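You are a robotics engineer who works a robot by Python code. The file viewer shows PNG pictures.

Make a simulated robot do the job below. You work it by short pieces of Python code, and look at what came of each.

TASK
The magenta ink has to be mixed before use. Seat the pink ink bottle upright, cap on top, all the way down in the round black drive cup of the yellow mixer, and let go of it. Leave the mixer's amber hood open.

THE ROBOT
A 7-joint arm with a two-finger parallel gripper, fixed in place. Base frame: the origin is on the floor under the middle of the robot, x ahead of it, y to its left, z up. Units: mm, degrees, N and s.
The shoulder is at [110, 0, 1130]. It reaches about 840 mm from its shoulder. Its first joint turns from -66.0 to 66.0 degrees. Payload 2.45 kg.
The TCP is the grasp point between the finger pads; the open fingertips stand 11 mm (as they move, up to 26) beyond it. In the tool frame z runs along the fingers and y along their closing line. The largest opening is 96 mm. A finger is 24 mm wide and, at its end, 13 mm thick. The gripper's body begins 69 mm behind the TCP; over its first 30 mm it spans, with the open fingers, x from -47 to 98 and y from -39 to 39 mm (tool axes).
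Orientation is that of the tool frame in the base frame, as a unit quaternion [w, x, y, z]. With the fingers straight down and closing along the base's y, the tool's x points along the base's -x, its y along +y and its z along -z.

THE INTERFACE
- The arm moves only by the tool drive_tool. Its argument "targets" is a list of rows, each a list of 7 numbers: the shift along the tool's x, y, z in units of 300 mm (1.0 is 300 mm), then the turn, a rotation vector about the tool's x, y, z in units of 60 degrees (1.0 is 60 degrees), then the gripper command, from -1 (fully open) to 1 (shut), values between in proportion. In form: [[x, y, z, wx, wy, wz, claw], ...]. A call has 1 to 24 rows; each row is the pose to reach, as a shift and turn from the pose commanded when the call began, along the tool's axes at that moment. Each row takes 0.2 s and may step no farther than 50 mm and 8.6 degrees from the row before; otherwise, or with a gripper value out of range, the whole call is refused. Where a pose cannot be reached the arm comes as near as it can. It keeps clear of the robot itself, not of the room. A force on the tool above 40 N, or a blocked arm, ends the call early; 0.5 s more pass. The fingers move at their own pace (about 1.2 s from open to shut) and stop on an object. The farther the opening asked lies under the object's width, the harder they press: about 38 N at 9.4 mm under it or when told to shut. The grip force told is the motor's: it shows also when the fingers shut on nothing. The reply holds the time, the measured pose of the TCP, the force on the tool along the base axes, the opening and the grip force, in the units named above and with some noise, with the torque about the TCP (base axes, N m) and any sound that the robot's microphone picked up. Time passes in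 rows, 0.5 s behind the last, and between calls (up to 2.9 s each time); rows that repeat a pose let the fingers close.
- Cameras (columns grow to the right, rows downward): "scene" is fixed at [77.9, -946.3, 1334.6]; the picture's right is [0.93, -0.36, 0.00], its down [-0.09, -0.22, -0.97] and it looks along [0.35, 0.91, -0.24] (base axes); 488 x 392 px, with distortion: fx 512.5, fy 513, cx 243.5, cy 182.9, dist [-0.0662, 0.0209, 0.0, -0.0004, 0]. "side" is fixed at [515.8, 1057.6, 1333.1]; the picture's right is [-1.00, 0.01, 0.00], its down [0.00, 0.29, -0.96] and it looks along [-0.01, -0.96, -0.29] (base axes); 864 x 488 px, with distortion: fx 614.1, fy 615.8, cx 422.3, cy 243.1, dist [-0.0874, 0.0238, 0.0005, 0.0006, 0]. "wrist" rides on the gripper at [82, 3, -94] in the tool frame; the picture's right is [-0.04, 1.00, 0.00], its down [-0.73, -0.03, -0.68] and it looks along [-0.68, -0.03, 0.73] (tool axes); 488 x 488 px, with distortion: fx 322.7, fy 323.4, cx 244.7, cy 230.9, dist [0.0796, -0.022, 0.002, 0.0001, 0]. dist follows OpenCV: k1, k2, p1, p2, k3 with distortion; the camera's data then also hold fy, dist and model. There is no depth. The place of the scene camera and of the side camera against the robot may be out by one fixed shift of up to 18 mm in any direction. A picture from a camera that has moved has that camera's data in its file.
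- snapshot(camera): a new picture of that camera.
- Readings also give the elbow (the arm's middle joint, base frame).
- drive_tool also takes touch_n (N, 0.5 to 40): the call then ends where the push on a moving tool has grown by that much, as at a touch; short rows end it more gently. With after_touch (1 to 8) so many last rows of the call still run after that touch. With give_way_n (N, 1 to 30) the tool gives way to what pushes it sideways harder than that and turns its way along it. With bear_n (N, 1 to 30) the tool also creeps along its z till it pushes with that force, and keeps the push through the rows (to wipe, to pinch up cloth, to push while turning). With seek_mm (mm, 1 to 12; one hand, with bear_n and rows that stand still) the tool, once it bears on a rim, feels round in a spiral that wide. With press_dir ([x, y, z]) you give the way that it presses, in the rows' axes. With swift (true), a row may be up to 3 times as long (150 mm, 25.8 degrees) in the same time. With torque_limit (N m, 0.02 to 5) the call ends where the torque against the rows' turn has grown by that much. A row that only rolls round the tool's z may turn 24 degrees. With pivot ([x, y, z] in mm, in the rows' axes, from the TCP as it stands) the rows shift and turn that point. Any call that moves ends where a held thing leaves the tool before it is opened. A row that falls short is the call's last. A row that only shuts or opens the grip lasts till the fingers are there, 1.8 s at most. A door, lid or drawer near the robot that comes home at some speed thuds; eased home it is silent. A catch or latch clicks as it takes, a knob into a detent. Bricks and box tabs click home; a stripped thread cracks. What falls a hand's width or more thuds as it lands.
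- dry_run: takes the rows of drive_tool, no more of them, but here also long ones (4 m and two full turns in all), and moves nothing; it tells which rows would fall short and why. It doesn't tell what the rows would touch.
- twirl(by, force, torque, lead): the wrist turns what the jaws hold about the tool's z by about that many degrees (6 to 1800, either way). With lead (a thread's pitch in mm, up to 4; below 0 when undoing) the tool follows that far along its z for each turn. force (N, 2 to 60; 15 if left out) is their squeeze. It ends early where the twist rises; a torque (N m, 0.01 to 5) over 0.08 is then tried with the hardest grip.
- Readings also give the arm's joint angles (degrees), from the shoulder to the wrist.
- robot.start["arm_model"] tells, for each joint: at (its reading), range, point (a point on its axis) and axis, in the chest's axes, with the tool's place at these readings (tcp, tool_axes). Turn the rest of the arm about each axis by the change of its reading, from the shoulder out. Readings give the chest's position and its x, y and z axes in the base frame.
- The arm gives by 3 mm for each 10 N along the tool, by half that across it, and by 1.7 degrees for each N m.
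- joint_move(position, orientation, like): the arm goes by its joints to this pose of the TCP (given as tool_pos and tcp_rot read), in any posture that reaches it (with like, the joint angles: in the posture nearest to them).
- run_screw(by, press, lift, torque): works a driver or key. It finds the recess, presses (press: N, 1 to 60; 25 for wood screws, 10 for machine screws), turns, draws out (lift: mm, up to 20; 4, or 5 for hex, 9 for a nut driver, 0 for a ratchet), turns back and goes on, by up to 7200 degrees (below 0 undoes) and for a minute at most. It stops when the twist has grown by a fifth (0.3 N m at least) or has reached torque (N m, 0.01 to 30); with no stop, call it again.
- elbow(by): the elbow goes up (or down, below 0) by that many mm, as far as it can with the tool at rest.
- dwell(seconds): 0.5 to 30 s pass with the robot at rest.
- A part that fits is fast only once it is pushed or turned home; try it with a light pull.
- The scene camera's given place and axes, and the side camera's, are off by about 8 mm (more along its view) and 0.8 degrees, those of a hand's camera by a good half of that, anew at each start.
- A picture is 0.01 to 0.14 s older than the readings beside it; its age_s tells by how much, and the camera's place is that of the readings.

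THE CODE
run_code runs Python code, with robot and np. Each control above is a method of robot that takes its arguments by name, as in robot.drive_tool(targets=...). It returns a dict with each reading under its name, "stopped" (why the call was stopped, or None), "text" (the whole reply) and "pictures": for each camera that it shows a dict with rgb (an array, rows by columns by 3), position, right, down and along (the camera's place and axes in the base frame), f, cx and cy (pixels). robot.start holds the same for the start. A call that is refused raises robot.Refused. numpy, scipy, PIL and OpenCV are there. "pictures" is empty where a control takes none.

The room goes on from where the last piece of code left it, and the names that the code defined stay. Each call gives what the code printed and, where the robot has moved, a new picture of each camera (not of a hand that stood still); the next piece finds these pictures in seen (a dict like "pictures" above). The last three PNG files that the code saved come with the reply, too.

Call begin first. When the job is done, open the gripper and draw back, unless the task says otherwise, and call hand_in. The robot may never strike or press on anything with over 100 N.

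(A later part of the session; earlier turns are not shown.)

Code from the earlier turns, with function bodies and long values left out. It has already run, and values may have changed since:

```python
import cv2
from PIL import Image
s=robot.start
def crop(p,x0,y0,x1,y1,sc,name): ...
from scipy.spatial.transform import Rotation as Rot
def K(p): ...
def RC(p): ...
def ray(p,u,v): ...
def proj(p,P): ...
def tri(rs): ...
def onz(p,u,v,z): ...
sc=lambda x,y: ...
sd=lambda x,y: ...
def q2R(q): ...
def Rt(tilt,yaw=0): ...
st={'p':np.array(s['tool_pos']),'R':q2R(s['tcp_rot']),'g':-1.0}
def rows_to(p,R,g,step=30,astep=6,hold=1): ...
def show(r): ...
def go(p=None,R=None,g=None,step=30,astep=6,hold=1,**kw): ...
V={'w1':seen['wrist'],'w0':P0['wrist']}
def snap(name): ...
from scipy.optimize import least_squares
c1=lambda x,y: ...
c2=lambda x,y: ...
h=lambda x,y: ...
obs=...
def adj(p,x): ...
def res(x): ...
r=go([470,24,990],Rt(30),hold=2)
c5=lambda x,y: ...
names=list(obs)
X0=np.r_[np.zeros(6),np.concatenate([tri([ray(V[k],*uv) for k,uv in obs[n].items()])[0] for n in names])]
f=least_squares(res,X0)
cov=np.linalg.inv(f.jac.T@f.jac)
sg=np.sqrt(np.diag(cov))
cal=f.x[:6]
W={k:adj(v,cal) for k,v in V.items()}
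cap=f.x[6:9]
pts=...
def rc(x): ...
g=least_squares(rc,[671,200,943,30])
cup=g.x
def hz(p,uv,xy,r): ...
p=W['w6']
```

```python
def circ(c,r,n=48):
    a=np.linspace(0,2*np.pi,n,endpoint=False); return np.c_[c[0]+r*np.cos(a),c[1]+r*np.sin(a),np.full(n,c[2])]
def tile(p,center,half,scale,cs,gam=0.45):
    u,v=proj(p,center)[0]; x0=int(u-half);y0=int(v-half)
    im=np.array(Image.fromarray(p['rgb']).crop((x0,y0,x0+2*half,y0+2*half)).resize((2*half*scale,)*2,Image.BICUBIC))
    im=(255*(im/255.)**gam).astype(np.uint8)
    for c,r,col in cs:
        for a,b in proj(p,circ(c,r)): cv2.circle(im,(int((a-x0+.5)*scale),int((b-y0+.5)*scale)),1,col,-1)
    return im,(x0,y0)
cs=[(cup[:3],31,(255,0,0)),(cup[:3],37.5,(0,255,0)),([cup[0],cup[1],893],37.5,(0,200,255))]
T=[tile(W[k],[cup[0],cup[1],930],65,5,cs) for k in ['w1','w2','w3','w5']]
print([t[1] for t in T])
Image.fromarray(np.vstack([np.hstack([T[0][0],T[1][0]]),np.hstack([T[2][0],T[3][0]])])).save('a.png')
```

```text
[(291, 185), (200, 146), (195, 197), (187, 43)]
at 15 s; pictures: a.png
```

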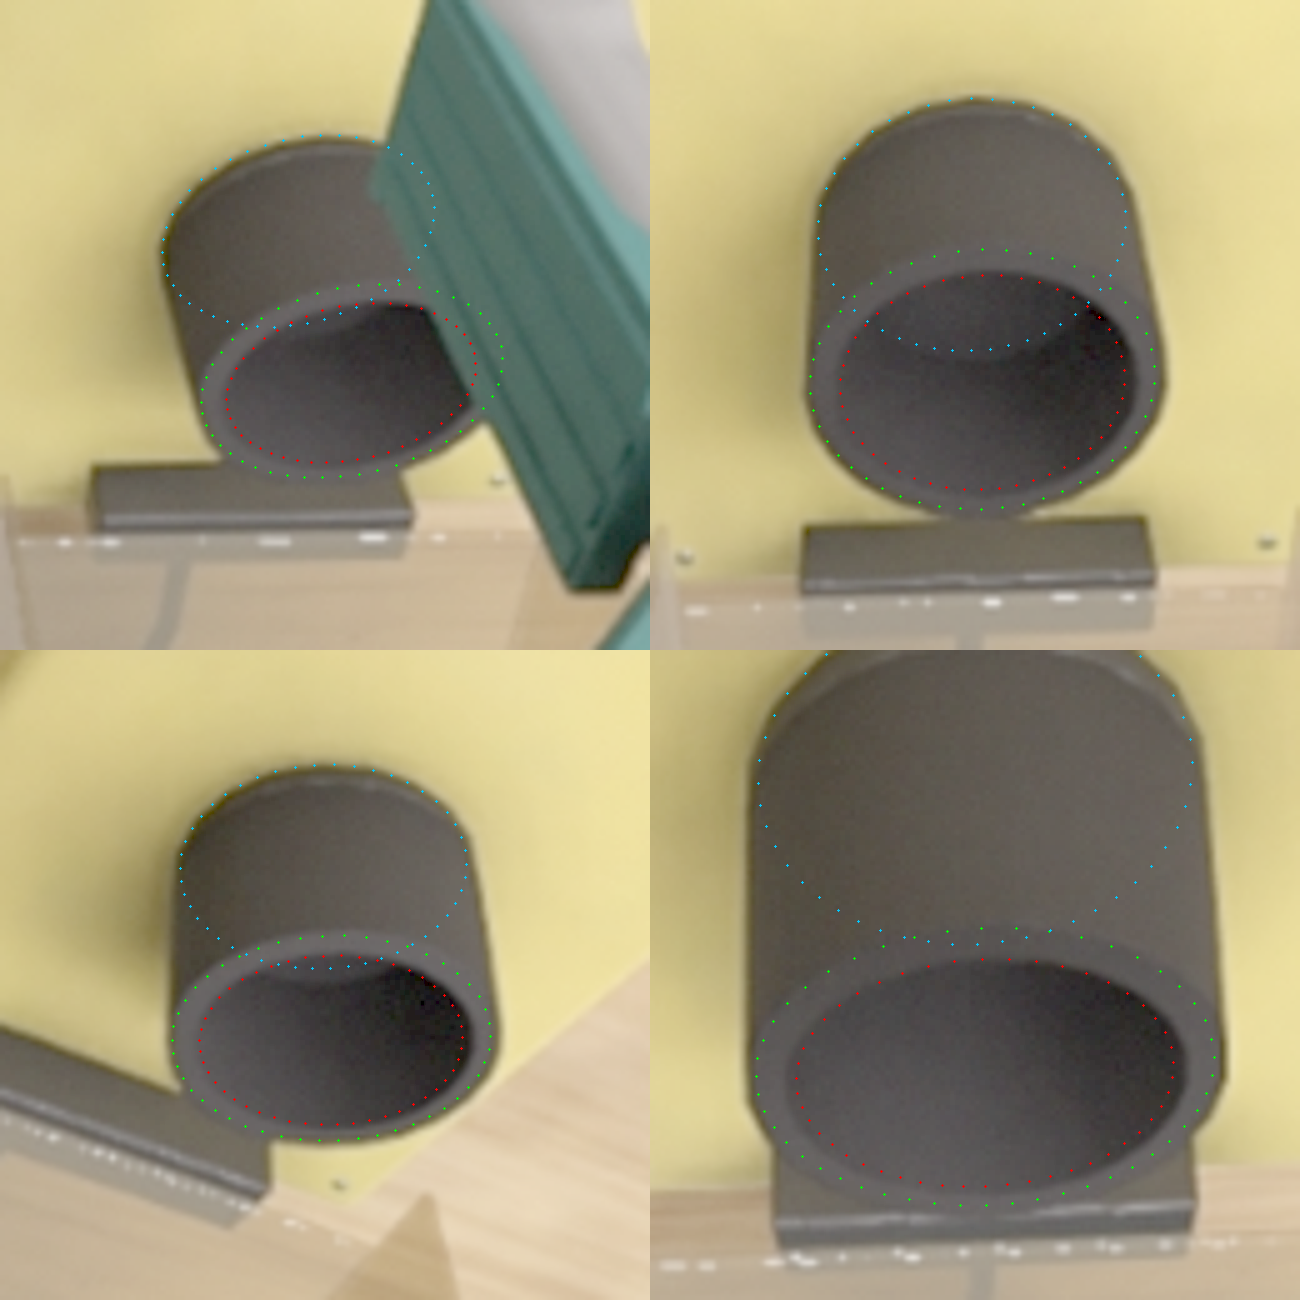

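```python
gw=lambda w:1-2*w/96
G=np.array([539.3,24.3,908.])
r=go(G-95*Rt(30)[:,2],Rt(30),g=gw(86),hold=2)
r=go(G-40*Rt(30)[:,2],step=15,hold=2,touch_n=5)
r=go(G,step=10,hold=2,touch_n=5); snap('w7'); print(r['text'])
```

```text
{'t': 15.6, 'tool_pos': [490.2, 25.4, 989.7], 'tcp_rot': [0.257, -0.002, 0.966, 0.001], 'force': [-0.4, -0.4, 0.8], 'ft_torque': [-0.02, 0.01, 0.0], 'finger_gap': 86.1, 'grasp_force': 0.4, 'stopped': None}
{'t': 18.3, 'tool_pos': [518.7, 25.6, 943.5], 'tcp_rot': [0.257, -0.002, 0.966, 0.002], 'force': [0.2, 0.1, -0.1], 'ft_torque': [-0.02, 0.02, 0.01], 'finger_gap': 86.1, 'grasp_force': 0.1, 'stopped': None}
{'t': 20.5, 'tool_pos': [538.5, 26.0, 908.3], 'tcp_rot': [0.257, -0.001, 0.966, 0.001], 'force': [0.1, 0.5, 1.2], 'ft_torque': [-0.02, 0.03, 0.05], 'finger_gap': 86.1, 'grasp_force': 0.1, 'stopped': None}
t: 20.5
tool_pos: [538.5, 26.0, 908.3]
tcp_rot: [0.257, -0.001, 0.966, 0.001]
force: [0.1, 0.5, 1.2]
mean force: [0.51, -0.03, 0.15]
ft_torque: [-0.02, 0.03, 0.05]
finger_gap: 86.1
grasp_force: 0.1
joint angles: [-37.6, 43.6, -38.8, 127.8, -51.2, -24.2, 67.9]
elbow: [307.6, 132.4, 1350.2]
joints allow a turn about the tool's z of: [290.0, -280.0]
chest position: [109.9, 0.7, 1130.1]
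chest axes: [[1.0, 0.0, 0.0], [0.0, 1.0, 0.0], [0.0, 0.0, 1.0]]
at 21 s; pictures: scene, wrist, side
```

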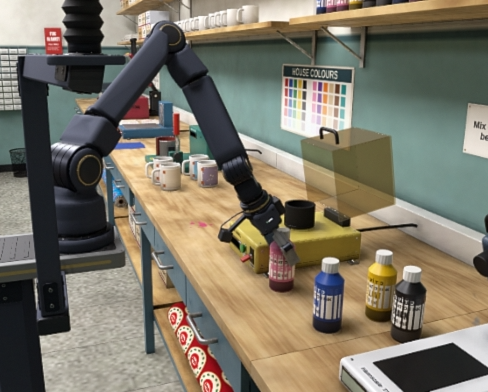

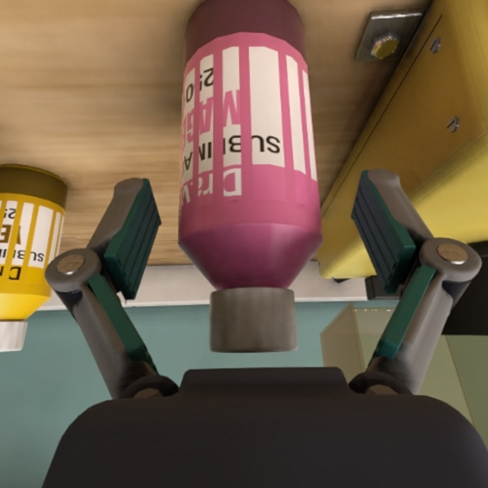

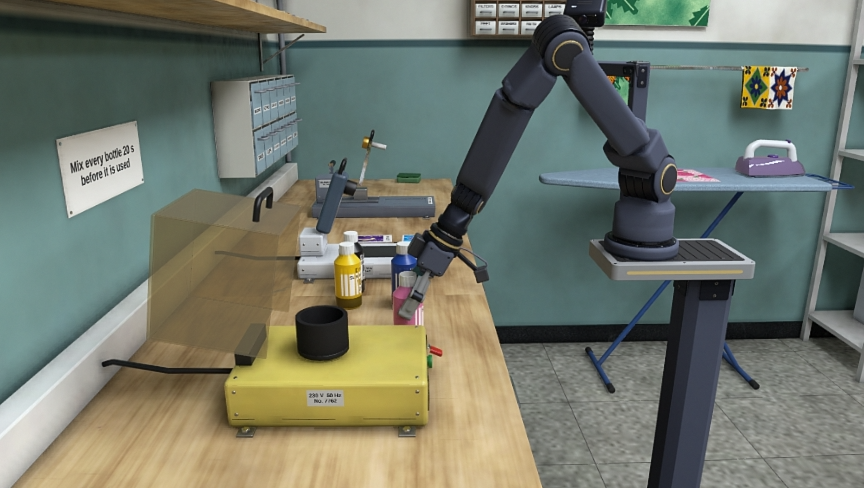

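```python
r=go(G+[0.5,-2.2,0],hold=2)
r=go(g=gw(62),hold=2)
r=go(g=gw(45),hold=4); rg=snap('w8'); print(r['text'])
grasp=r
```

```text
{'t': 21.2, 'tool_pos': [539.2, 24.6, 908.7], 'tcp_rot': [0.257, -0.002, 0.966, 0.002], 'force': [0.6, 0.1, -0.5], 'ft_torque': [0.01, -0.03, -0.01], 'finger_gap': 86.1, 'grasp_force': 0.0, 'stopped': None}
{'t': 22.6, 'tool_pos': [539.2, 24.5, 908.7], 'tcp_rot': [0.257, -0.002, 0.966, 0.002], 'force': [-0.1, 0.3, 0.2], 'ft_torque': [0.0, 0.01, -0.01], 'finger_gap': 62.1, 'grasp_force': 0.2, 'stopped': None}
{'t': 24.4, 'tool_pos': [539.1, 24.6, 908.9], 'tcp_rot': [0.257, -0.001, 0.966, 0.001], 'force': [-0.2, 0.1, 0.4], 'ft_torque': [0.01, -0.02, -0.02], 'finger_gap': 55.6, 'grasp_force': 37.9, 'stopped': None}
t: 24.4
tool_pos: [539.1, 24.6, 908.9]
tcp_rot: [0.257, -0.001, 0.966, 0.001]
force: [-0.2, 0.1, 0.4]
mean force: [-0.19, 0.13, 0.5]
ft_torque: [0.01, -0.02, -0.02]
finger_gap: 55.6
grasp_force: 37.9
joint angles: [-37.0, 43.6, -38.7, 127.6, -51.7, -24.3, 68.0]
elbow: [308.6, 126.0, 1350.0]
joints allow a turn about the tool's z of: [290.0, -280.0]
chest position: [109.9, 0.7, 1130.1]
chest axes: [[1.0, 0.0, 0.0], [0.0, 1.0, 0.0], [0.0, 0.0, 1.0]]
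at 24 s; pictures: scene, wrist, side
```

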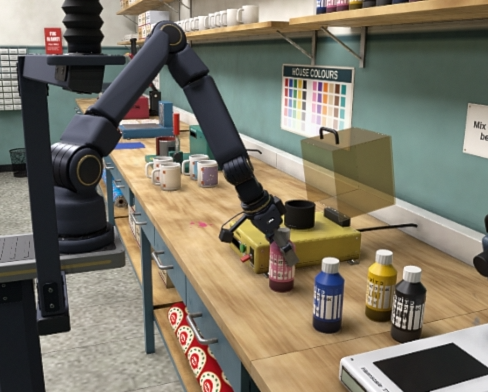

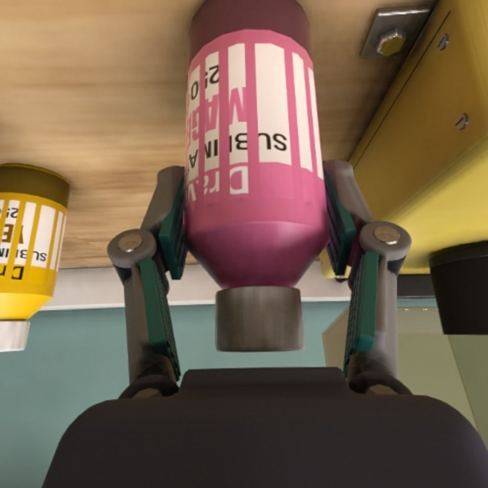

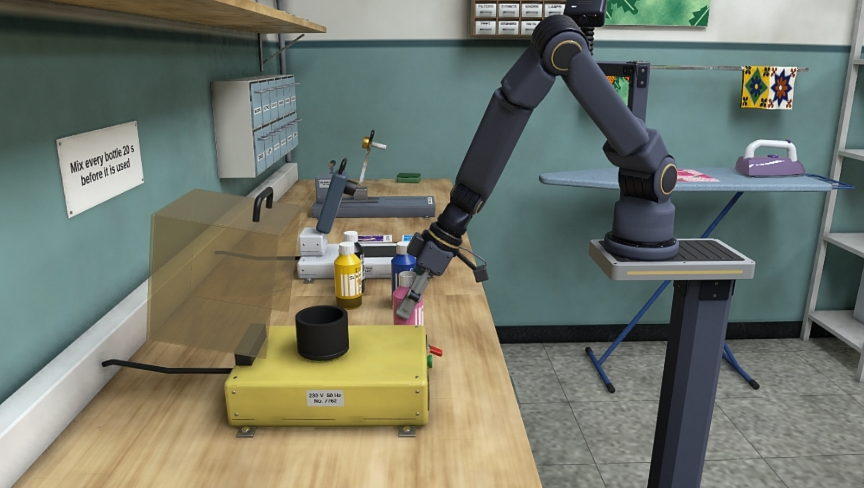

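```python
r=go(st['p']+[0,0,30],step=10,hold=1)
r=go([545,22,1062],step=20,hold=1)
r=go([600,199,1062],step=20,hold=3); snap('w9'); print(r['text'])
```

```text
{'t': 25.4, 'tool_pos': [539.6, 23.6, 938.1], 'tcp_rot': [0.257, -0.001, 0.966, 0.001], 'force': [-0.4, 0.0, -3.2], 'ft_torque': [-0.02, -0.04, -0.02], 'finger_gap': 55.6, 'grasp_force': 38.0, 'stopped': None}
{'t': 27.2, 'tool_pos': [544.6, 25.5, 1062.8], 'tcp_rot': [0.257, -0.001, 0.966, 0.001], 'force': [-0.7, 0.1, -2.2], 'ft_torque': [0.03, 0.01, -0.03], 'finger_gap': 55.6, 'grasp_force': 37.8, 'stopped': None}
t: 29.2
tool_pos: [588.3, 163.4, 1061.0]
tcp_rot: [0.258, -0.004, 0.966, 0.005]
force: [0.7, 0.3, -2.1]
ft_torque: [0.0, -0.01, -0.02]
finger_gap: 55.6
grasp_force: 37.7
joint angles: [-63.8, 33.8, -54.0, 105.2, -142.6, -28.0, 171.9]
elbow: [216.0, 163.6, 1390.6]
out of reach, approached as far as the arm can: row 9 (row 9: joint 1, 7 at its end (1 is at the shoulder); short by 20.0 mm and 0.0 degrees)
joints allow a turn about the tool's z of: [0.0, -360.0]
chest position: [109.9, 0.7, 1130.1]
chest axes: [[1.0, 0.0, 0.0], [0.0, 1.0, 0.0], [0.0, 0.0, 1.0]]
t: 29.2
tool_pos: [588.3, 163.4, 1061.0]
tcp_rot: [0.258, -0.004, 0.966, 0.005]
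force: [0.7, 0.3, -2.1]
ft_torque: [0.0, -0.01, -0.02]
finger_gap: 55.6
grasp_force: 37.7
joint angles: [-63.8, 33.8, -54.0, 105.2, -142.6, -28.0, 171.9]
elbow: [216.0, 163.6, 1390.6]
out of reach, approached as far as the arm can: row 9 (row 9: joint 1, 7 at its end (1 is at the shoulder); short by 20.0 mm and 0.0 degrees)
joints allow a turn about the tool's z of: [0.0, -360.0]
chest position: [109.9, 0.7, 1130.1]
chest axes: [[1.0, 0.0, 0.0], [0.0, 1.0, 0.0], [0.0, 0.0, 1.0]]
at 29 s; pictures: scene, wrist, side
```

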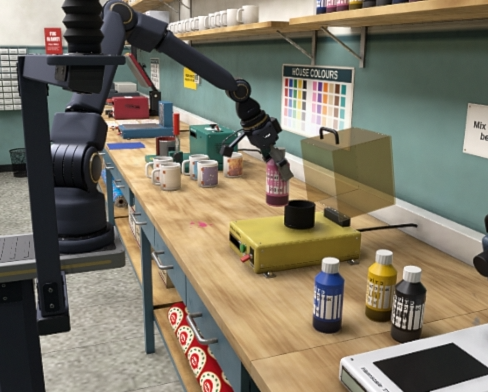

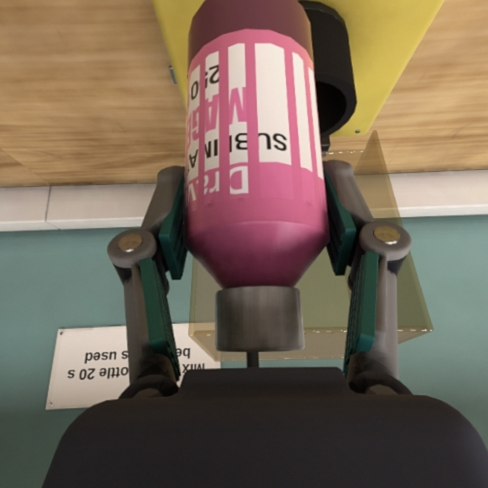

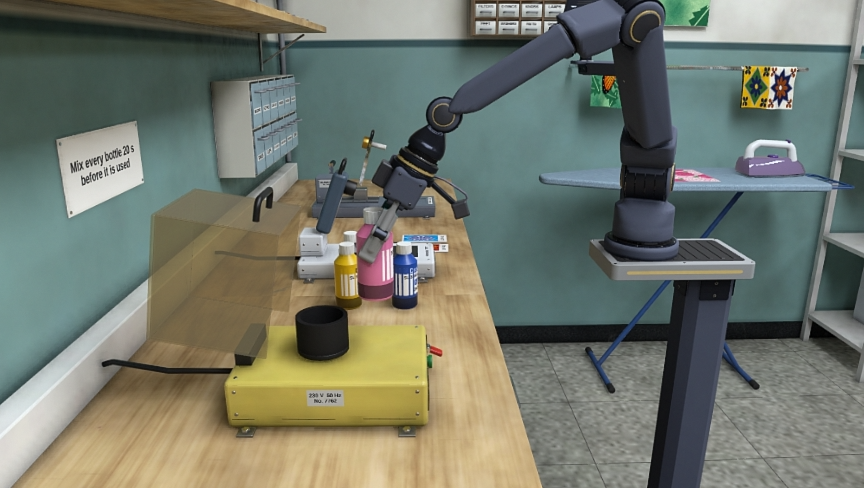

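```python
am=s['arm_model']; ch=np.array(s['chest position'])
def fk(q):
    R=np.eye(3);t=np.zeros(3)
    for i in range(7):
        a=np.array(am['axis'][i]);a=a/np.linalg.norm(a);pt=np.array(am['point'][i])
        Ri=Rot.from_rotvec(a*np.radians(q[i]-am['at'][i])).as_matrix()
        t=t+R@(pt-Ri@pt); R=R@Ri
    return R@np.array(am['tcp'])+t+ch, R@np.array(am['tool_axes']).T
qn=np.array(r['joint angles']); print(fk(qn))
def ik(p,R,q0):
    def e(q):
        P,Q=fk(q); return np.r_[P-p,300*Rot.from_matrix(Q@R.T).as_rotvec(),0.01*(q-q0)]
    return least_squares(e,q0).x
up_tool=Rt(30).T@[0,0,1]
def path(q0,q1):
    for a in np.linspace(0,1,9):
        P,Q=fk(q0+a*(q1-q0)); u=Q@up_tool
        print(P.round(0),'bottom',(P-88*u).round(0),'tilt',round(np.degrees(np.arccos(min(1,u[2]))),1))
qg=np.array([-10.9,22.9,23.8,107.1,-47.1,33.6,67.0])
path(qn,qg)
for p in ([520,100,1120],[540,60,1120],[540,20,1100]):
    qa=ik(np.array(p),Rt(30),qn); qb=ik(np.array(p),Rt(30),qg); print(p,qa.round(0),qb.round(0)); path(qa,qb)
    print(robot.dry_run(targets=rows_to(p,Rt(30),st['g']))['text'])
```

```text
(array([ 588.07685893,  164.91343976, 1062.45172839]), array([[-0.86639034, -0.01146576,  0.49923576],
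       [-0.00631917,  0.99990806,  0.01199803],
       [-0.49932741,  0.00724022, -0.86638312]]))
[ 588.  165. 1062.] bottom [588. 166. 974.] tilt 0.4
[ 604.  193. 1057.] bottom [611. 202. 970.] tilt 7.3
[ 619.  210. 1060.] bottom [632. 224. 974.] tilt 13.2
[ 629.  216. 1066.] bottom [649. 233. 982.] tilt 17.3
[ 634.  214. 1071.] bottom [658. 230. 988.] tilt 19.1
[ 630.  208. 1074.] bottom [655. 219. 990.] tilt 18.1
[ 617.  200. 1073.] bottom [637. 208. 988.] tilt 14.4
[ 593.  196. 1071.] bottom [605. 200. 984.] tilt 8.2
[ 559.  198. 1070.] bottom [559. 198. 982.] tilt 0.2
[520, 100, 1120] [ -88.   19.  -81.  119. -154.  -30.  173.] [  3.   5.  22. 119. -23.  30.  36.]
[ 520.  100. 1120.] bottom [ 520.  100. 1032.] tilt 0.0
[ 545.  127. 1116.] bottom [ 553.  136. 1029.] tilt 7.8
[ 569.  138. 1122.] bottom [ 586.  152. 1037.] tilt 14.7
[ 587.  134. 1131.] bottom [ 613.  149. 1048.] tilt 19.5
[ 597.  120. 1137.] bottom [ 627.  132. 1056.] tilt 21.6
[ 595.  103. 1139.] bottom [ 624.  109. 1056.] tilt 20.3
[ 580.   90. 1135.] bottom [ 604.   92. 1050.] tilt 15.8
[ 554.   88. 1127.] bottom [ 568.   87. 1040.] tilt 8.7
[ 520.  100. 1120.] bottom [ 520.  100. 1032.] tilt 0.0
would fall short: row 1, 2, 3, 4, 5 (row 1: joint 1, 7 at its end (1 is at the shoulder); short by 19.0 mm and 0.0 degrees; another posture of the arm reaches the last pose)
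[540, 60, 1120] [ -72.   15.  -70.  117. -156.  -29.  168.] [ 12.   7.  24. 117. -18.  28.  25.]
[ 540.   60. 1120.] bottom [ 540.   60. 1032.] tilt 0.0
[ 567.   85. 1125.] bottom [ 577.   93. 1038.] tilt 8.6
[ 591.   93. 1136.] bottom [ 612.  105. 1052.] tilt 16.1
[ 609.   86. 1148.] bottom [ 639.   96. 1066.] tilt 21.2
[ 617.   69. 1154.] bottom [ 651.   75. 1073.] tilt 23.1
[ 612.   51. 1152.] bottom [ 645.   52. 1070.] tilt 21.5
[ 597.   40. 1143.] bottom [ 622.   37. 1059.] tilt 16.5
[ 572.   42. 1131.] bottom [ 585.   38. 1044.] tilt 9.0
[ 540.   60. 1120.] bottom [ 540.   60. 1032.] tilt 0.0
would fall short: row 4, 5, 6 (row 4: joint 1, 7 at its end (1 is at the shoulder); short by 9.0 mm and 0.0 degrees; another posture of the arm reaches the last pose)
[540, 20, 1100] [ -58.   14.  -62.  120. -151.  -25.  157.] [ 23.   8.  28. 120. -15.  23.  17.]
[ 540.   20. 1100.] bottom [ 540.   20. 1012.] tilt 0.0
[ 565.   36. 1106.] bottom [ 576.   42. 1019.] tilt 7.6
[ 586.   39. 1116.] bottom [ 606.   46. 1030.] tilt 13.9
[ 600.   31. 1124.] bottom [ 627.   36. 1041.] tilt 18.1
[ 605.   16. 1128.] bottom [ 634.   17. 1045.] tilt 19.4
[ 600.    3. 1125.] bottom [ 6.260e+02 -1.000e+00  1.041e+03] tilt 17.9
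[ 585.   -4. 1117.] bottom [ 605.  -10. 1032.] tilt 13.7
[5.640e+02 1.000e+00 1.108e+03] bottom [ 575.   -4. 1020.] tilt 7.5
[ 540.   20. 1100.] bottom [ 540.   20. 1012.] tilt 0.0
every row is in reach
at 29 s; pictures: scene, wrist, side
```

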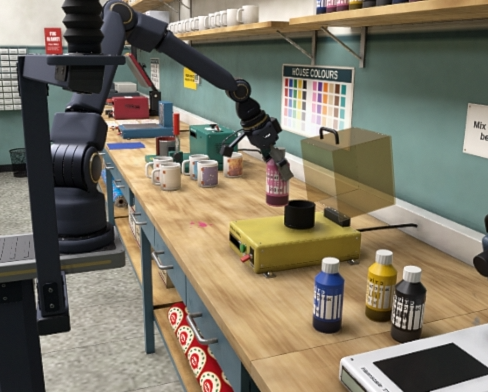

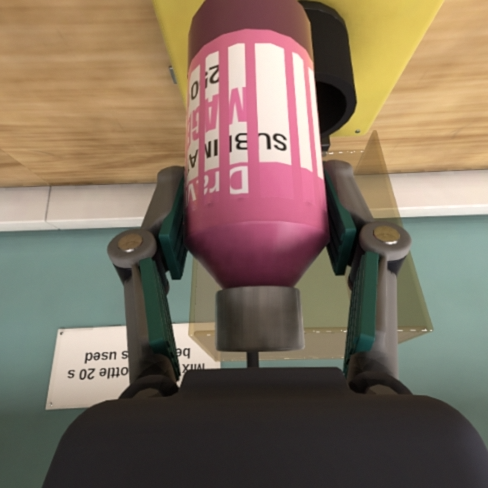

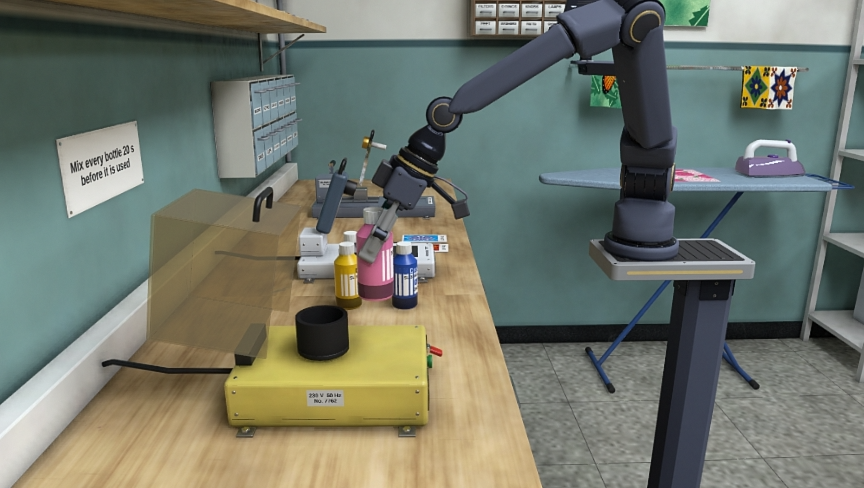

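```python
print(robot.dry_run(targets=rows_to([510,10,1090],Rt(30),st['g'],20))['text'])
r=go([510,10,1090],Rt(30),step=20,hold=2); print(r['text'])
qn=np.array(r['joint angles'])
for q0 in ([0,8,0,125,0,20,0],[-15,8,-15,125,-10,20,10]):
    qb=ik(np.array([510,30,1095]),Rt(30),np.array(q0,float)); print(qb.round(1)); path(qn,qb)
```

```text
every row is in reach
{'t': 31.7, 'tool_pos': [512.4, 9.6, 1090.8], 'tcp_rot': [0.259, 0.002, 0.966, 0.0], 'force': [-0.4, -0.4, -2.9], 'ft_torque': [0.02, -0.01, 0.0], 'finger_gap': 55.6, 'grasp_force': 37.6, 'stopped': None}
t: 31.7
tool_pos: [512.4, 9.6, 1090.8]
tcp_rot: [0.259, 0.002, 0.966, 0.0]
force: [-0.4, -0.4, -2.9]
mean force: [-0.23, -0.45, -2.9]
ft_torque: [0.02, -0.01, 0.0]
finger_gap: 55.6
grasp_force: 37.6
joint angles: [-62.4, 8.3, -64.6, 126.6, -158.8, -20.9, 162.5]
elbow: [158.7, 43.2, 1447.9]
joints allow a turn about the tool's z of: [10.0, -340.0]
chest position: [109.9, 0.7, 1130.1]
chest axes: [[1.0, 0.0, 0.0], [0.0, 1.0, 0.0], [0.0, 0.0, 1.0]]
[ -4.7   3.2   1.  126.3  -8.3  20.8  12.7]
[ 512.   10. 1090.] bottom [ 512.   10. 1002.] tilt 0.1
[ 534.   28. 1102.] bottom [ 544.   34. 1015.] tilt 7.5
[ 553.   33. 1115.] bottom [ 572.   40. 1030.] tilt 13.5
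[ 566.   28. 1126.] bottom [ 592.   32. 1042.] tilt 17.4
[ 569.   16. 1130.] bottom [ 598.   16. 1047.] tilt 18.7
[ 564.    6. 1127.] bottom [5.900e+02 1.000e+00 1.043e+03] tilt 17.2
[ 551.    2. 1118.] bottom [ 569.   -5. 1032.] tilt 13.2
[ 531.    9. 1105.] bottom [ 541.    4. 1018.] tilt 7.2
[ 510.   30. 1095.] bottom [ 510.   30. 1007.] tilt 0.0
[-17.4   3.3 -12.1 126.3  -5.9  20.7  10.5]
[ 512.   10. 1090.] bottom [ 512.   10. 1002.] tilt 0.1
[ 534.   28. 1103.] bottom [ 545.   34. 1016.] tilt 7.6
[ 553.   33. 1118.] bottom [ 573.   39. 1032.] tilt 13.8
[ 566.   27. 1129.] bottom [ 592.   30. 1045.] tilt 17.8
[ 569.   15. 1133.] bottom [ 598.   14. 1050.] tilt 19.1
[ 564.    4. 1129.] bottom [ 5.900e+02 -1.000e+00  1.045e+03] tilt 17.6
[ 550.    0. 1119.] bottom [ 569.   -7. 1033.] tilt 13.4
[ 531.    8. 1106.] bottom [ 541.    3. 1019.] tilt 7.3
[ 510.   30. 1095.] bottom [ 510.   30. 1007.] tilt 0.0
at 32 s; pictures: scene, wrist, side
```

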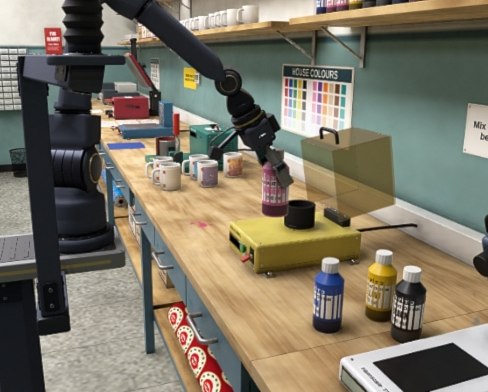

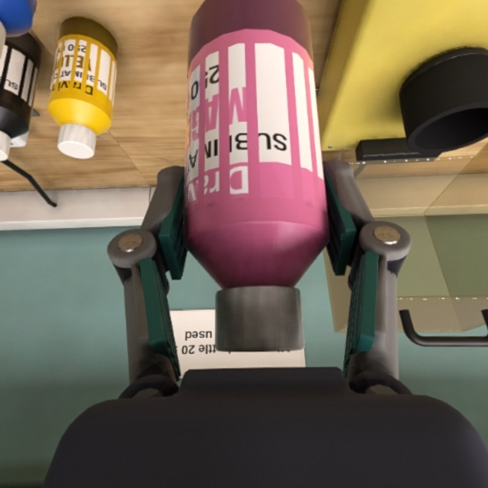

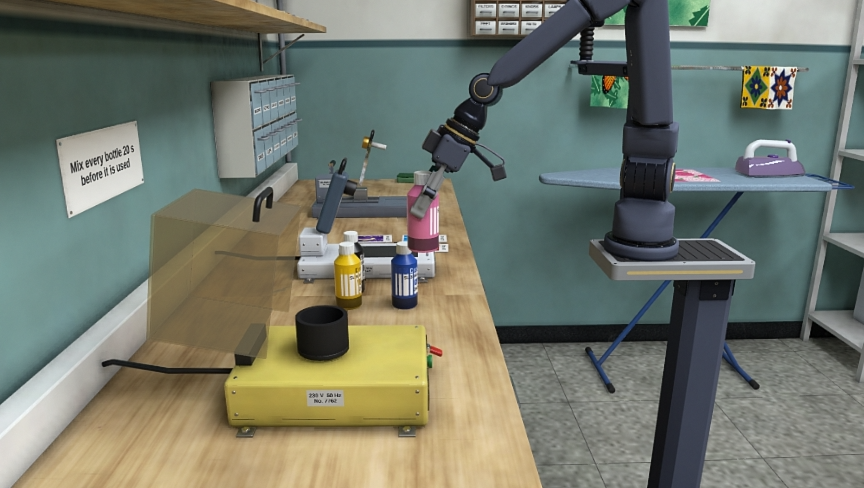

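```python
r=robot.joint_move(position=[510,30,1095],orientation=[0.258819,0,0.965926,0],like=[-4.7,3.2,1.0,126.3,-8.3,20.8,12.7])
print(r['text'])
st['p']=np.array([510,30,1095.]); st['R']=Rt(30)
print(robot.dry_run(targets=rows_to([600,200,1065],Rt(30),st['g'],20))['text'])
```

```text
Traceback (most recent call last):
  File "code16", line 2, in <module>
    r=robot.joint_move(position=[510,30,1095],orientation=[0.258819,0,0.965926,0],like=[-4.7,3.2,1.0,126.3,-8.3,20.8,12.7])
Refused: it found no way there; nothing moved
at 32 s; pictures: scene, wrist, side
```

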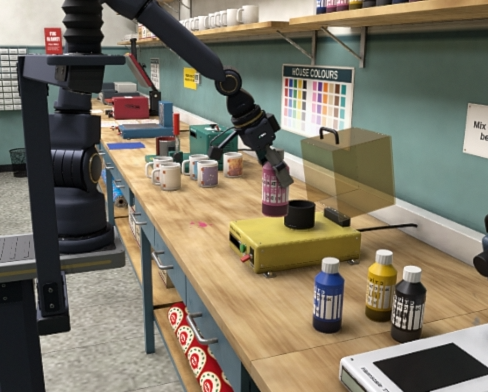

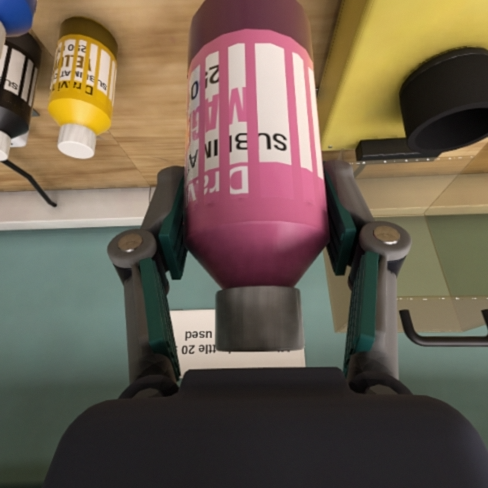

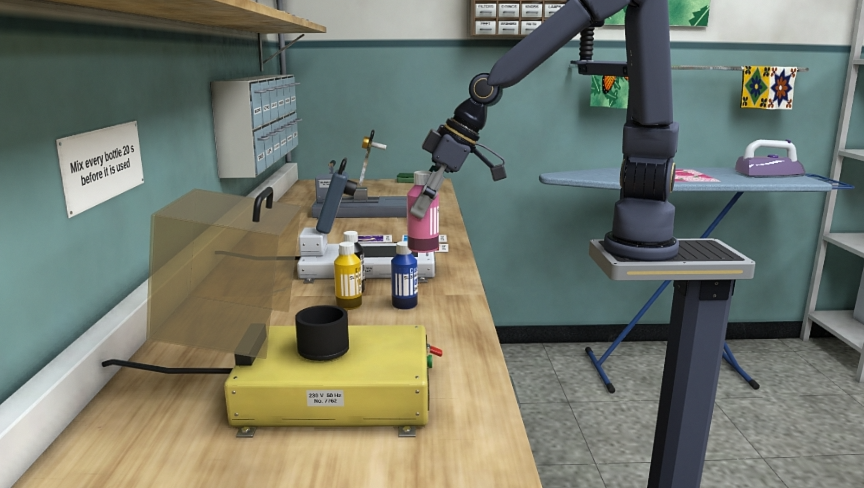

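```python
done=False
for p,q0 in [([520,40,1095],[15,8,25,122,-18,25,25]),([520,40,1095],[-40,8,-35,122,-5,25,10]),([500,100,1100],[-10,10,15,120,-35,28,50]),([480,60,1120],[-10,10,15,120,-35,28,50])]:
    qb=ik(np.array(p),Rt(30),np.array(q0,float))
    pts_=np.array([fk(qn+a*(qb-qn))[0] for a in np.linspace(0,1,15)])
    print(p,qb.round(1),pts_.min(0).round(),pts_.max(0).round())
    if pts_[:,0].max()>600 or pts_[:,2].min()<1075: continue
    try:
        r=robot.joint_move(position=p,orientation=[0.258819,0,0.965926,0],like=[float(x) for x in qb]); print(r['text'])
        st['p']=np.array(p,float); st['R']=Rt(30); done=True; break
    except robot.Refused as e: print('refused',e)
```

```text
[520, 40, 1095] [ 16.3   5.5  25.  124.1 -17.1  21.9  22.2] [ 512.   10. 1090.] [ 575.   40. 1125.]
refused it found no way there; nothing moved
[520, 40, 1095] [-38.9   6.  -33.2 124.1  -0.2  21.1   6.8] [ 512.    4. 1090.] [ 575.   40. 1140.]
refused it found no way there; nothing moved
[500, 100, 1100] [ -5.8   3.7  14.1 124.7 -25.4  25.3  40.2] [ 500.   10. 1090.] [ 570.  100. 1133.]
refused it found no way there; nothing moved
[480, 60, 1120] [ -7.7  -3.6   4.9 128.2 -13.4  26.7  23.1] [ 480.   10. 1090.] [ 563.   60. 1147.]
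refused it found no way there; nothing moved
at 32 s; pictures: scene, wrist, side
```

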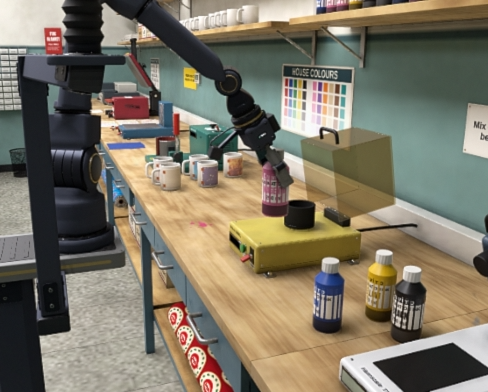

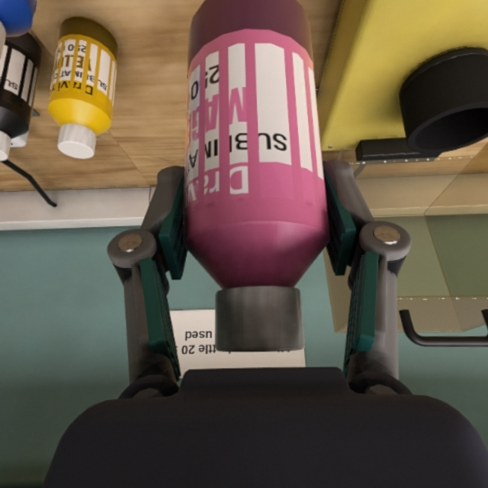

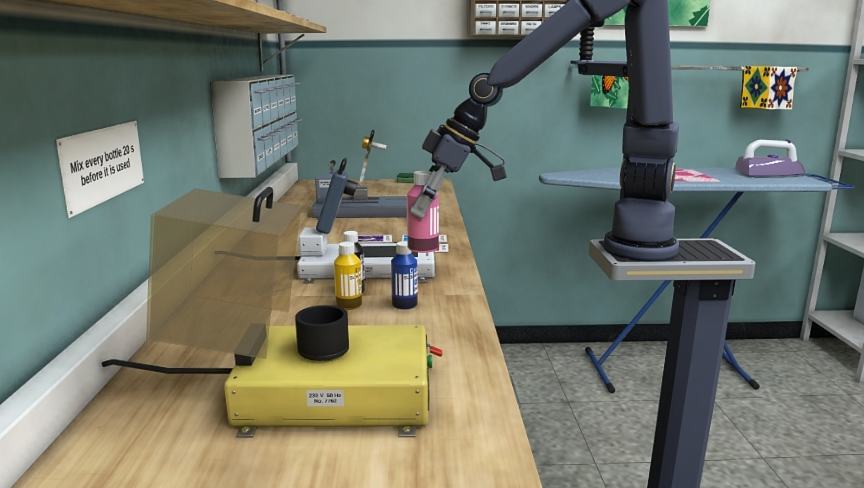

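```python
def seq_rows(wps,g=None):
    g=st['g'] if g is None else g; rows=[]
    for p,R in wps:
        dp=st['R'].T@(np.array(p,float)-st['p']); rv=np.degrees(Rot.from_matrix(st['R'].T@R).as_rotvec())
        rows.append([float(x) for x in list(dp/300)+list(rv/60)+[g]])
    return rows
end=[([600,200,1062],Rt(30)),([671,200,1062],Rt(30)),([671,200,985],Rt(30))]
for pre in [[([450,0,1040],Rt(30)),([450,150,1040],Rt(30))],
            [([450,0,1020],Rt(30)),([450,120,1020],Rt(30))],
            [([440,-20,1040],Rt(30,0)),([440,60,1030],Rt(30,0))],
            [([450,0,1020],Rt(38)),([450,120,1020],Rt(38))],
            [([480,0,1050],Rt(45)),([480,120,1050],Rt(45))],
            [([480,0,1050],Rt(45,10)),([480,0,1050],Rt(45,-20)),([480,0,1070],Rt(30,-20))],
            ]:
    print([w[0] for w in pre],robot.dry_run(targets=seq_rows(pre+end))['text'])
for p in ([450,0,1040],[460,10,1030],[470,10,1020],[440,0,1060]):
    print(p,ik(np.array(p),Rt(30),qn).round(0))
```

```text
[[450, 0, 1040], [450, 150, 1040]] would fall short: row 2, 3 (row 2: joint 1, 5 at its end (1 is at the shoulder); short by 137.0 mm and 0.0 degrees; another posture of the arm reaches the last pose)
[[450, 0, 1020], [450, 120, 1020]] would fall short: row 2, 3 (row 2: joint 1, 7 at its end (1 is at the shoulder); short by 59.0 mm and 0.0 degrees; another posture of the arm reaches the last pose)
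[[440, -20, 1040], [440, 60, 1030]] would fall short: row 2, 3 (row 2: joint 4, 5 at its end (1 is at the shoulder); short by 70.0 mm and 0.0 degrees; another posture of the arm reaches the last pose)
[[450, 0, 1020], [450, 120, 1020]] would fall short: row 1, 2 (row 1: the arm can't take that pose from this posture; short by 34.0 mm and 3.0 degrees; another posture of the arm reaches the last pose)
[[480, 0, 1050], [480, 120, 1050]] would fall short: row 1 (row 1: the arm can't take that pose from this posture; short by 23.0 mm and 7.0 degrees; another posture of the arm reaches the last pose)
[[480, 0, 1050], [480, 0, 1050], [480, 0, 1070]] would fall short: row 1 (row 1: the arm can't take that pose from this posture; short by 23.0 mm and 8.0 degrees; another posture of the arm reaches the last pose)
[450, 0, 1040] [ -61.    2.  -62.  143. -158.   -6.  158.]
[460, 10, 1030] [ -42.    6.  -41.  142. -142.   -5.  145.]
[470, 10, 1020] [ -18.    8.  -17.  140. -145.   -2.  147.]
[440, 0, 1060] [ -41.   -5.  -39.  143. -198.  -12.  198.]
at 32 s; pictures: scene, wrist, side
```

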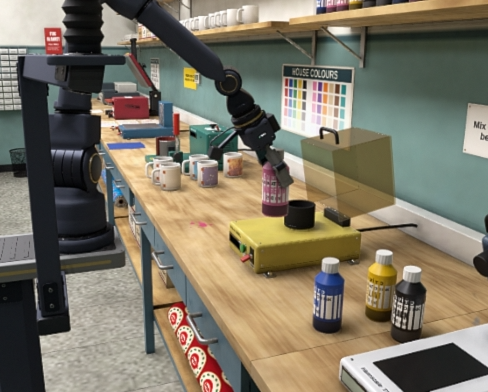

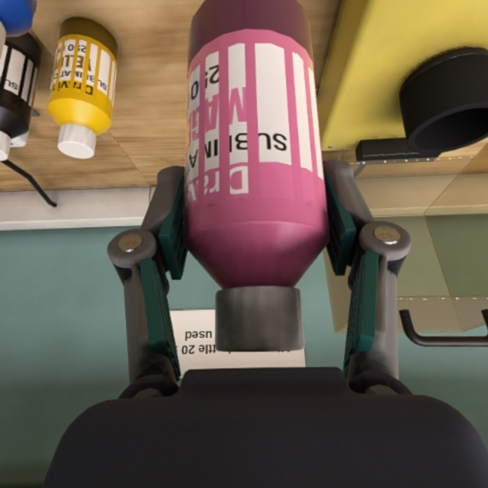

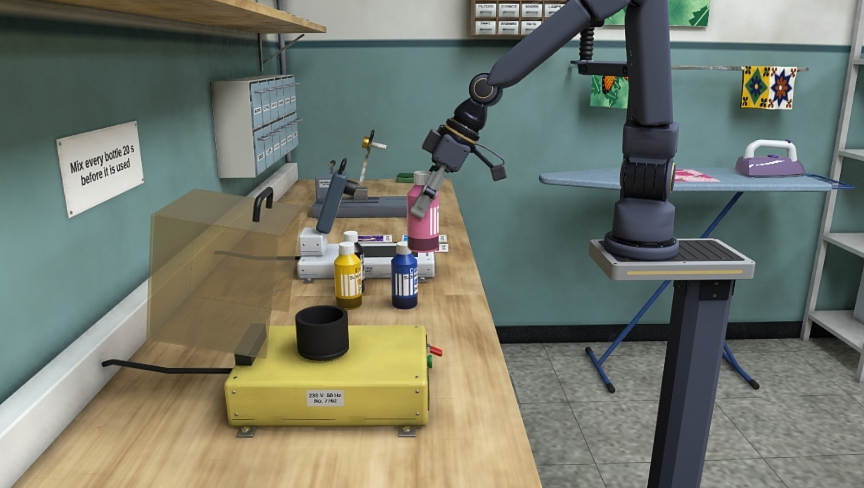

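```python
rows=rows_to([468,10,1032],Rt(30),st['g'],15)
t=robot.dry_run(targets=rows)['text']; print(t)
if 'every row' in t:
    r=go([468,10,1032],Rt(30),step=15,hold=2); print(r['text'])
    qn=np.array(r['joint angles'])
    qb=ik(np.array([480,30,1055]),Rt(30),np.array([-10,8,0,135,-20,10,25.])); print(qb.round(1)); path(qn,qb)
```

```text
every row is in reach
{'t': 33.2, 'tool_pos': [467.9, 10.9, 1032.5], 'tcp_rot': [0.258, 0.002, 0.966, -0.001], 'force': [0.1, -0.7, -3.2], 'ft_torque': [0.01, -0.02, -0.02], 'finger_gap': 55.6, 'grasp_force': 37.6, 'stopped': None}
t: 33.2
tool_pos: [467.9, 10.9, 1032.5]
tcp_rot: [0.258, 0.002, 0.966, -0.001]
force: [0.1, -0.7, -3.2]
mean force: [-0.83, 0.3, -3.26]
ft_torque: [0.01, -0.02, -0.02]
finger_gap: 55.6
grasp_force: 37.6
joint angles: [-46.2, 7.3, -45.9, 139.9, -140.2, -6.5, 143.7]
elbow: [164.4, 30.6, 1448.2]
joints allow a turn about the tool's z of: [50.0, -330.0]
chest position: [109.9, 0.7, 1130.1]
chest axes: [[1.0, 0.0, 0.0], [0.0, 1.0, 0.0], [0.0, 0.0, 1.0]]
[ -7.    3.7  -0.6 135.6 -16.3  11.3  21.5]
[ 468.   11. 1033.] bottom [468.  11. 945.] tilt 0.1
[ 479.   15. 1040.] bottom [484.  16. 952.] tilt 2.9
[ 489.   16. 1047.] bottom [497.  16. 959.] tilt 5.2
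[ 495.   14. 1052.] bottom [505.  13. 965.] tilt 6.6
[ 497.   12. 1055.] bottom [508.  10. 968.] tilt 7.1
[ 496.   11. 1057.] bottom [506.   8. 969.] tilt 6.6
[ 492.   13. 1057.] bottom [499.   9. 969.] tilt 5.1
[ 487.   19. 1056.] bottom [490.  17. 968.] tilt 2.9
[ 480.   30. 1055.] bottom [480.  30. 967.] tilt 0.0
at 33 s; pictures: scene, wrist, side
```

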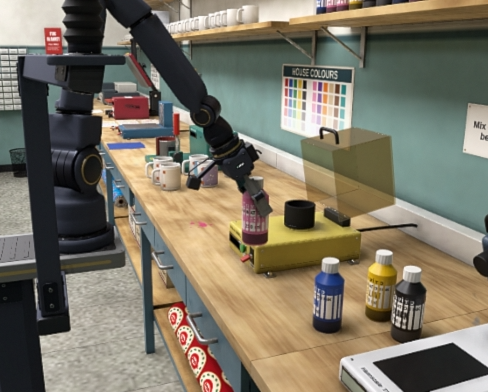

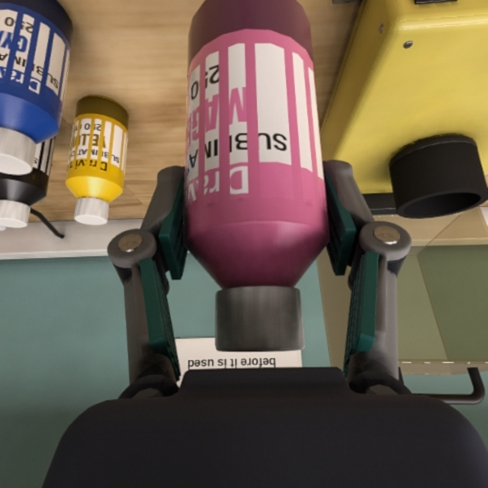

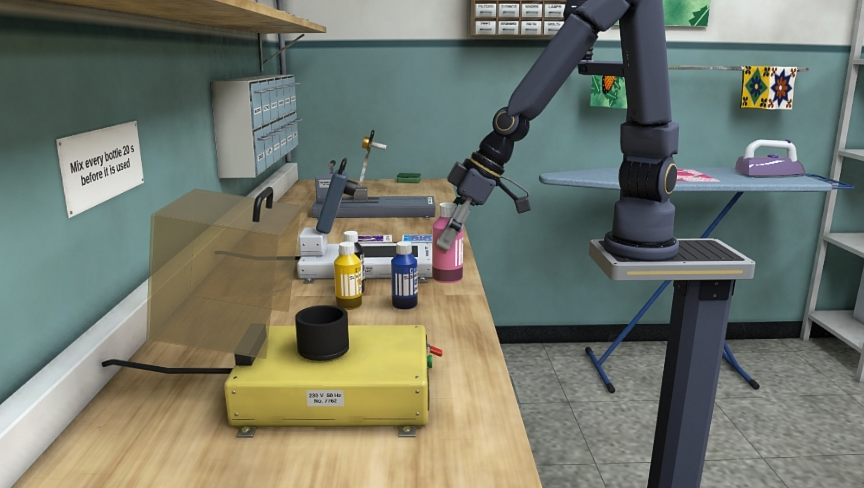

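```python
try:
    r=robot.joint_move(position=[480,30,1055],orientation=[0.258819,0,0.965926,0],like=[float(x) for x in qb]); print(r['text'])
    st['p']=np.array([480,30,1055.]); st['R']=Rt(30)
    print(robot.dry_run(targets=seq_rows(end))['text'])
except robot.Refused as e: print('refused',e)
```

```text
refused it found no way there; nothing moved
at 33 s; pictures: scene, wrist, side
```

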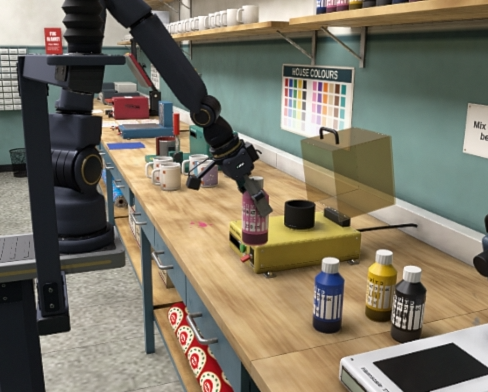

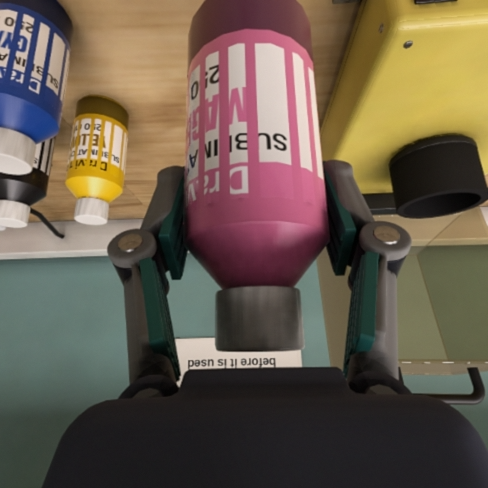

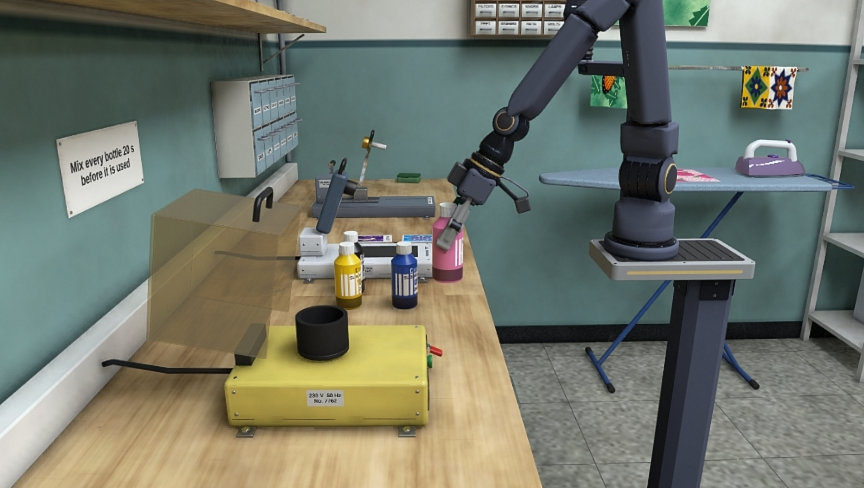

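```python
def fine(wps,step=25,ast=6):
    out=[];p0=st['p'];R0=st['R']
    for p,R in wps:
        p=np.array(p,float); rv=Rot.from_matrix(R0.T@R).as_rotvec()
        n=int(max(1,np.ceil(np.linalg.norm(p-p0)/step),np.ceil(np.degrees(np.linalg.norm(rv))/ast)))
        for i in range(1,n+1): out.append((p0+(p-p0)*i/n,R0@Rot.from_rotvec(rv*i/n).as_matrix()))
        p0,R0=p,R
    return out
R30=Rt(30)
e2=[([560,198,1070],R30),([671,200,1062],R30),([671,200,985],R30)]
C={
'A':[([470,24,990],R30),([470,24,1070],R30)],
'B':[([475,0,985],R30),([480,80,990],R30),([480,80,1070],R30)],
'C':[([480,0,985],R30),([480,120,1000],R30),([490,150,1070],R30)],
'D':[([480,0,985],R30),([480,0,985],Rt(30,-20)),([490,60,1070],Rt(30,-20))],
'E':[([480,-30,985],R30),([480,40,985],Rt(30,-15)),([490,100,1070],Rt(30,-15))],
'F':[([470,10,1000],R30),([470,50,1010],R30),([470,50,1070],R30)],
}
for k,w in C.items():
    print(k,'|',robot.dry_run(targets=seq_rows(w+e2))['text'])
print('direct',robot.dry_run(targets=seq_rows([([620,60,1065],R30),([650,150,1062],R30),([671,200,1062],R30),([671,200,985],R30)]))['text'])
```

```text
A | every row is in reach
B | every row is in reach
C | every row is in reach
D | every row is in reach
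E | every row is in reach
F | every row is in reach
direct every row is in reach
at 33 s; pictures: scene, wrist, side
```

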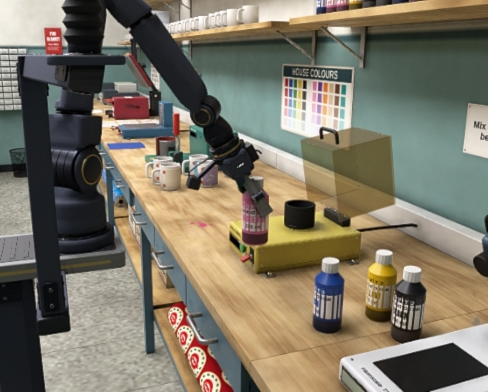

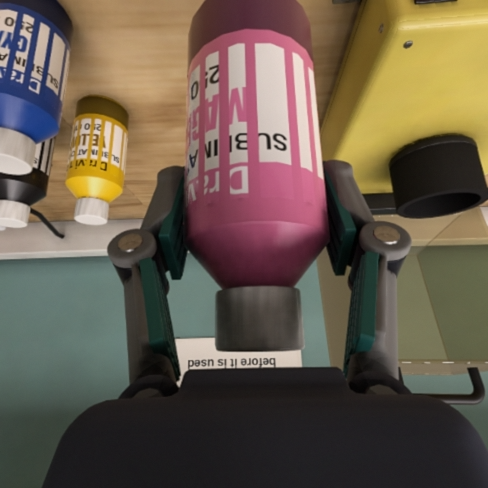

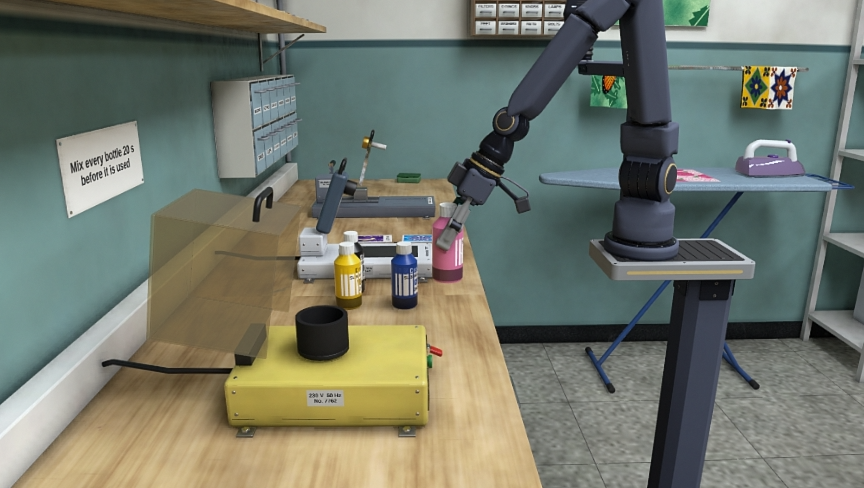

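```python
r=go([470,24,990],R30,step=8,hold=2); print(r['joint angles'])
print(robot.dry_run(targets=rows_to([470,40,1070],R30,st['g'],8))['text'])
r=go([470,40,1070],R30,step=8,hold=2); print(r['joint angles'])
print(robot.dry_run(targets=rows_to([580,200,1065],R30,st['g'],15))['text'])
```

```text
{'t': 34.9, 'tool_pos': [471.4, 23.3, 992.7], 'tcp_rot': [0.258, 0.002, 0.966, 0.0], 'force': [-0.9, -0.3, -3.2], 'ft_torque': [0.0, 0.02, 0.0], 'finger_gap': 55.6, 'grasp_force': 37.9, 'stopped': None}
[7.8, 13.8, 14.4, 141.2, -126.8, 7.6, 130.9]
every row is in reach
{'t': 37.6, 'tool_pos': [470.9, 38.5, 1070.5], 'tcp_rot': [0.259, 0.001, 0.966, 0.0], 'force': [0.5, -0.4, -2.9], 'ft_torque': [0.02, -0.01, 0.01], 'finger_gap': 55.6, 'grasp_force': 37.6, 'stopped': None}
[18.6, 0.1, 27.5, 135.7, -17.6, 15.2, 24.8]
every row is in reach
at 38 s; pictures: scene, wrist, side
```

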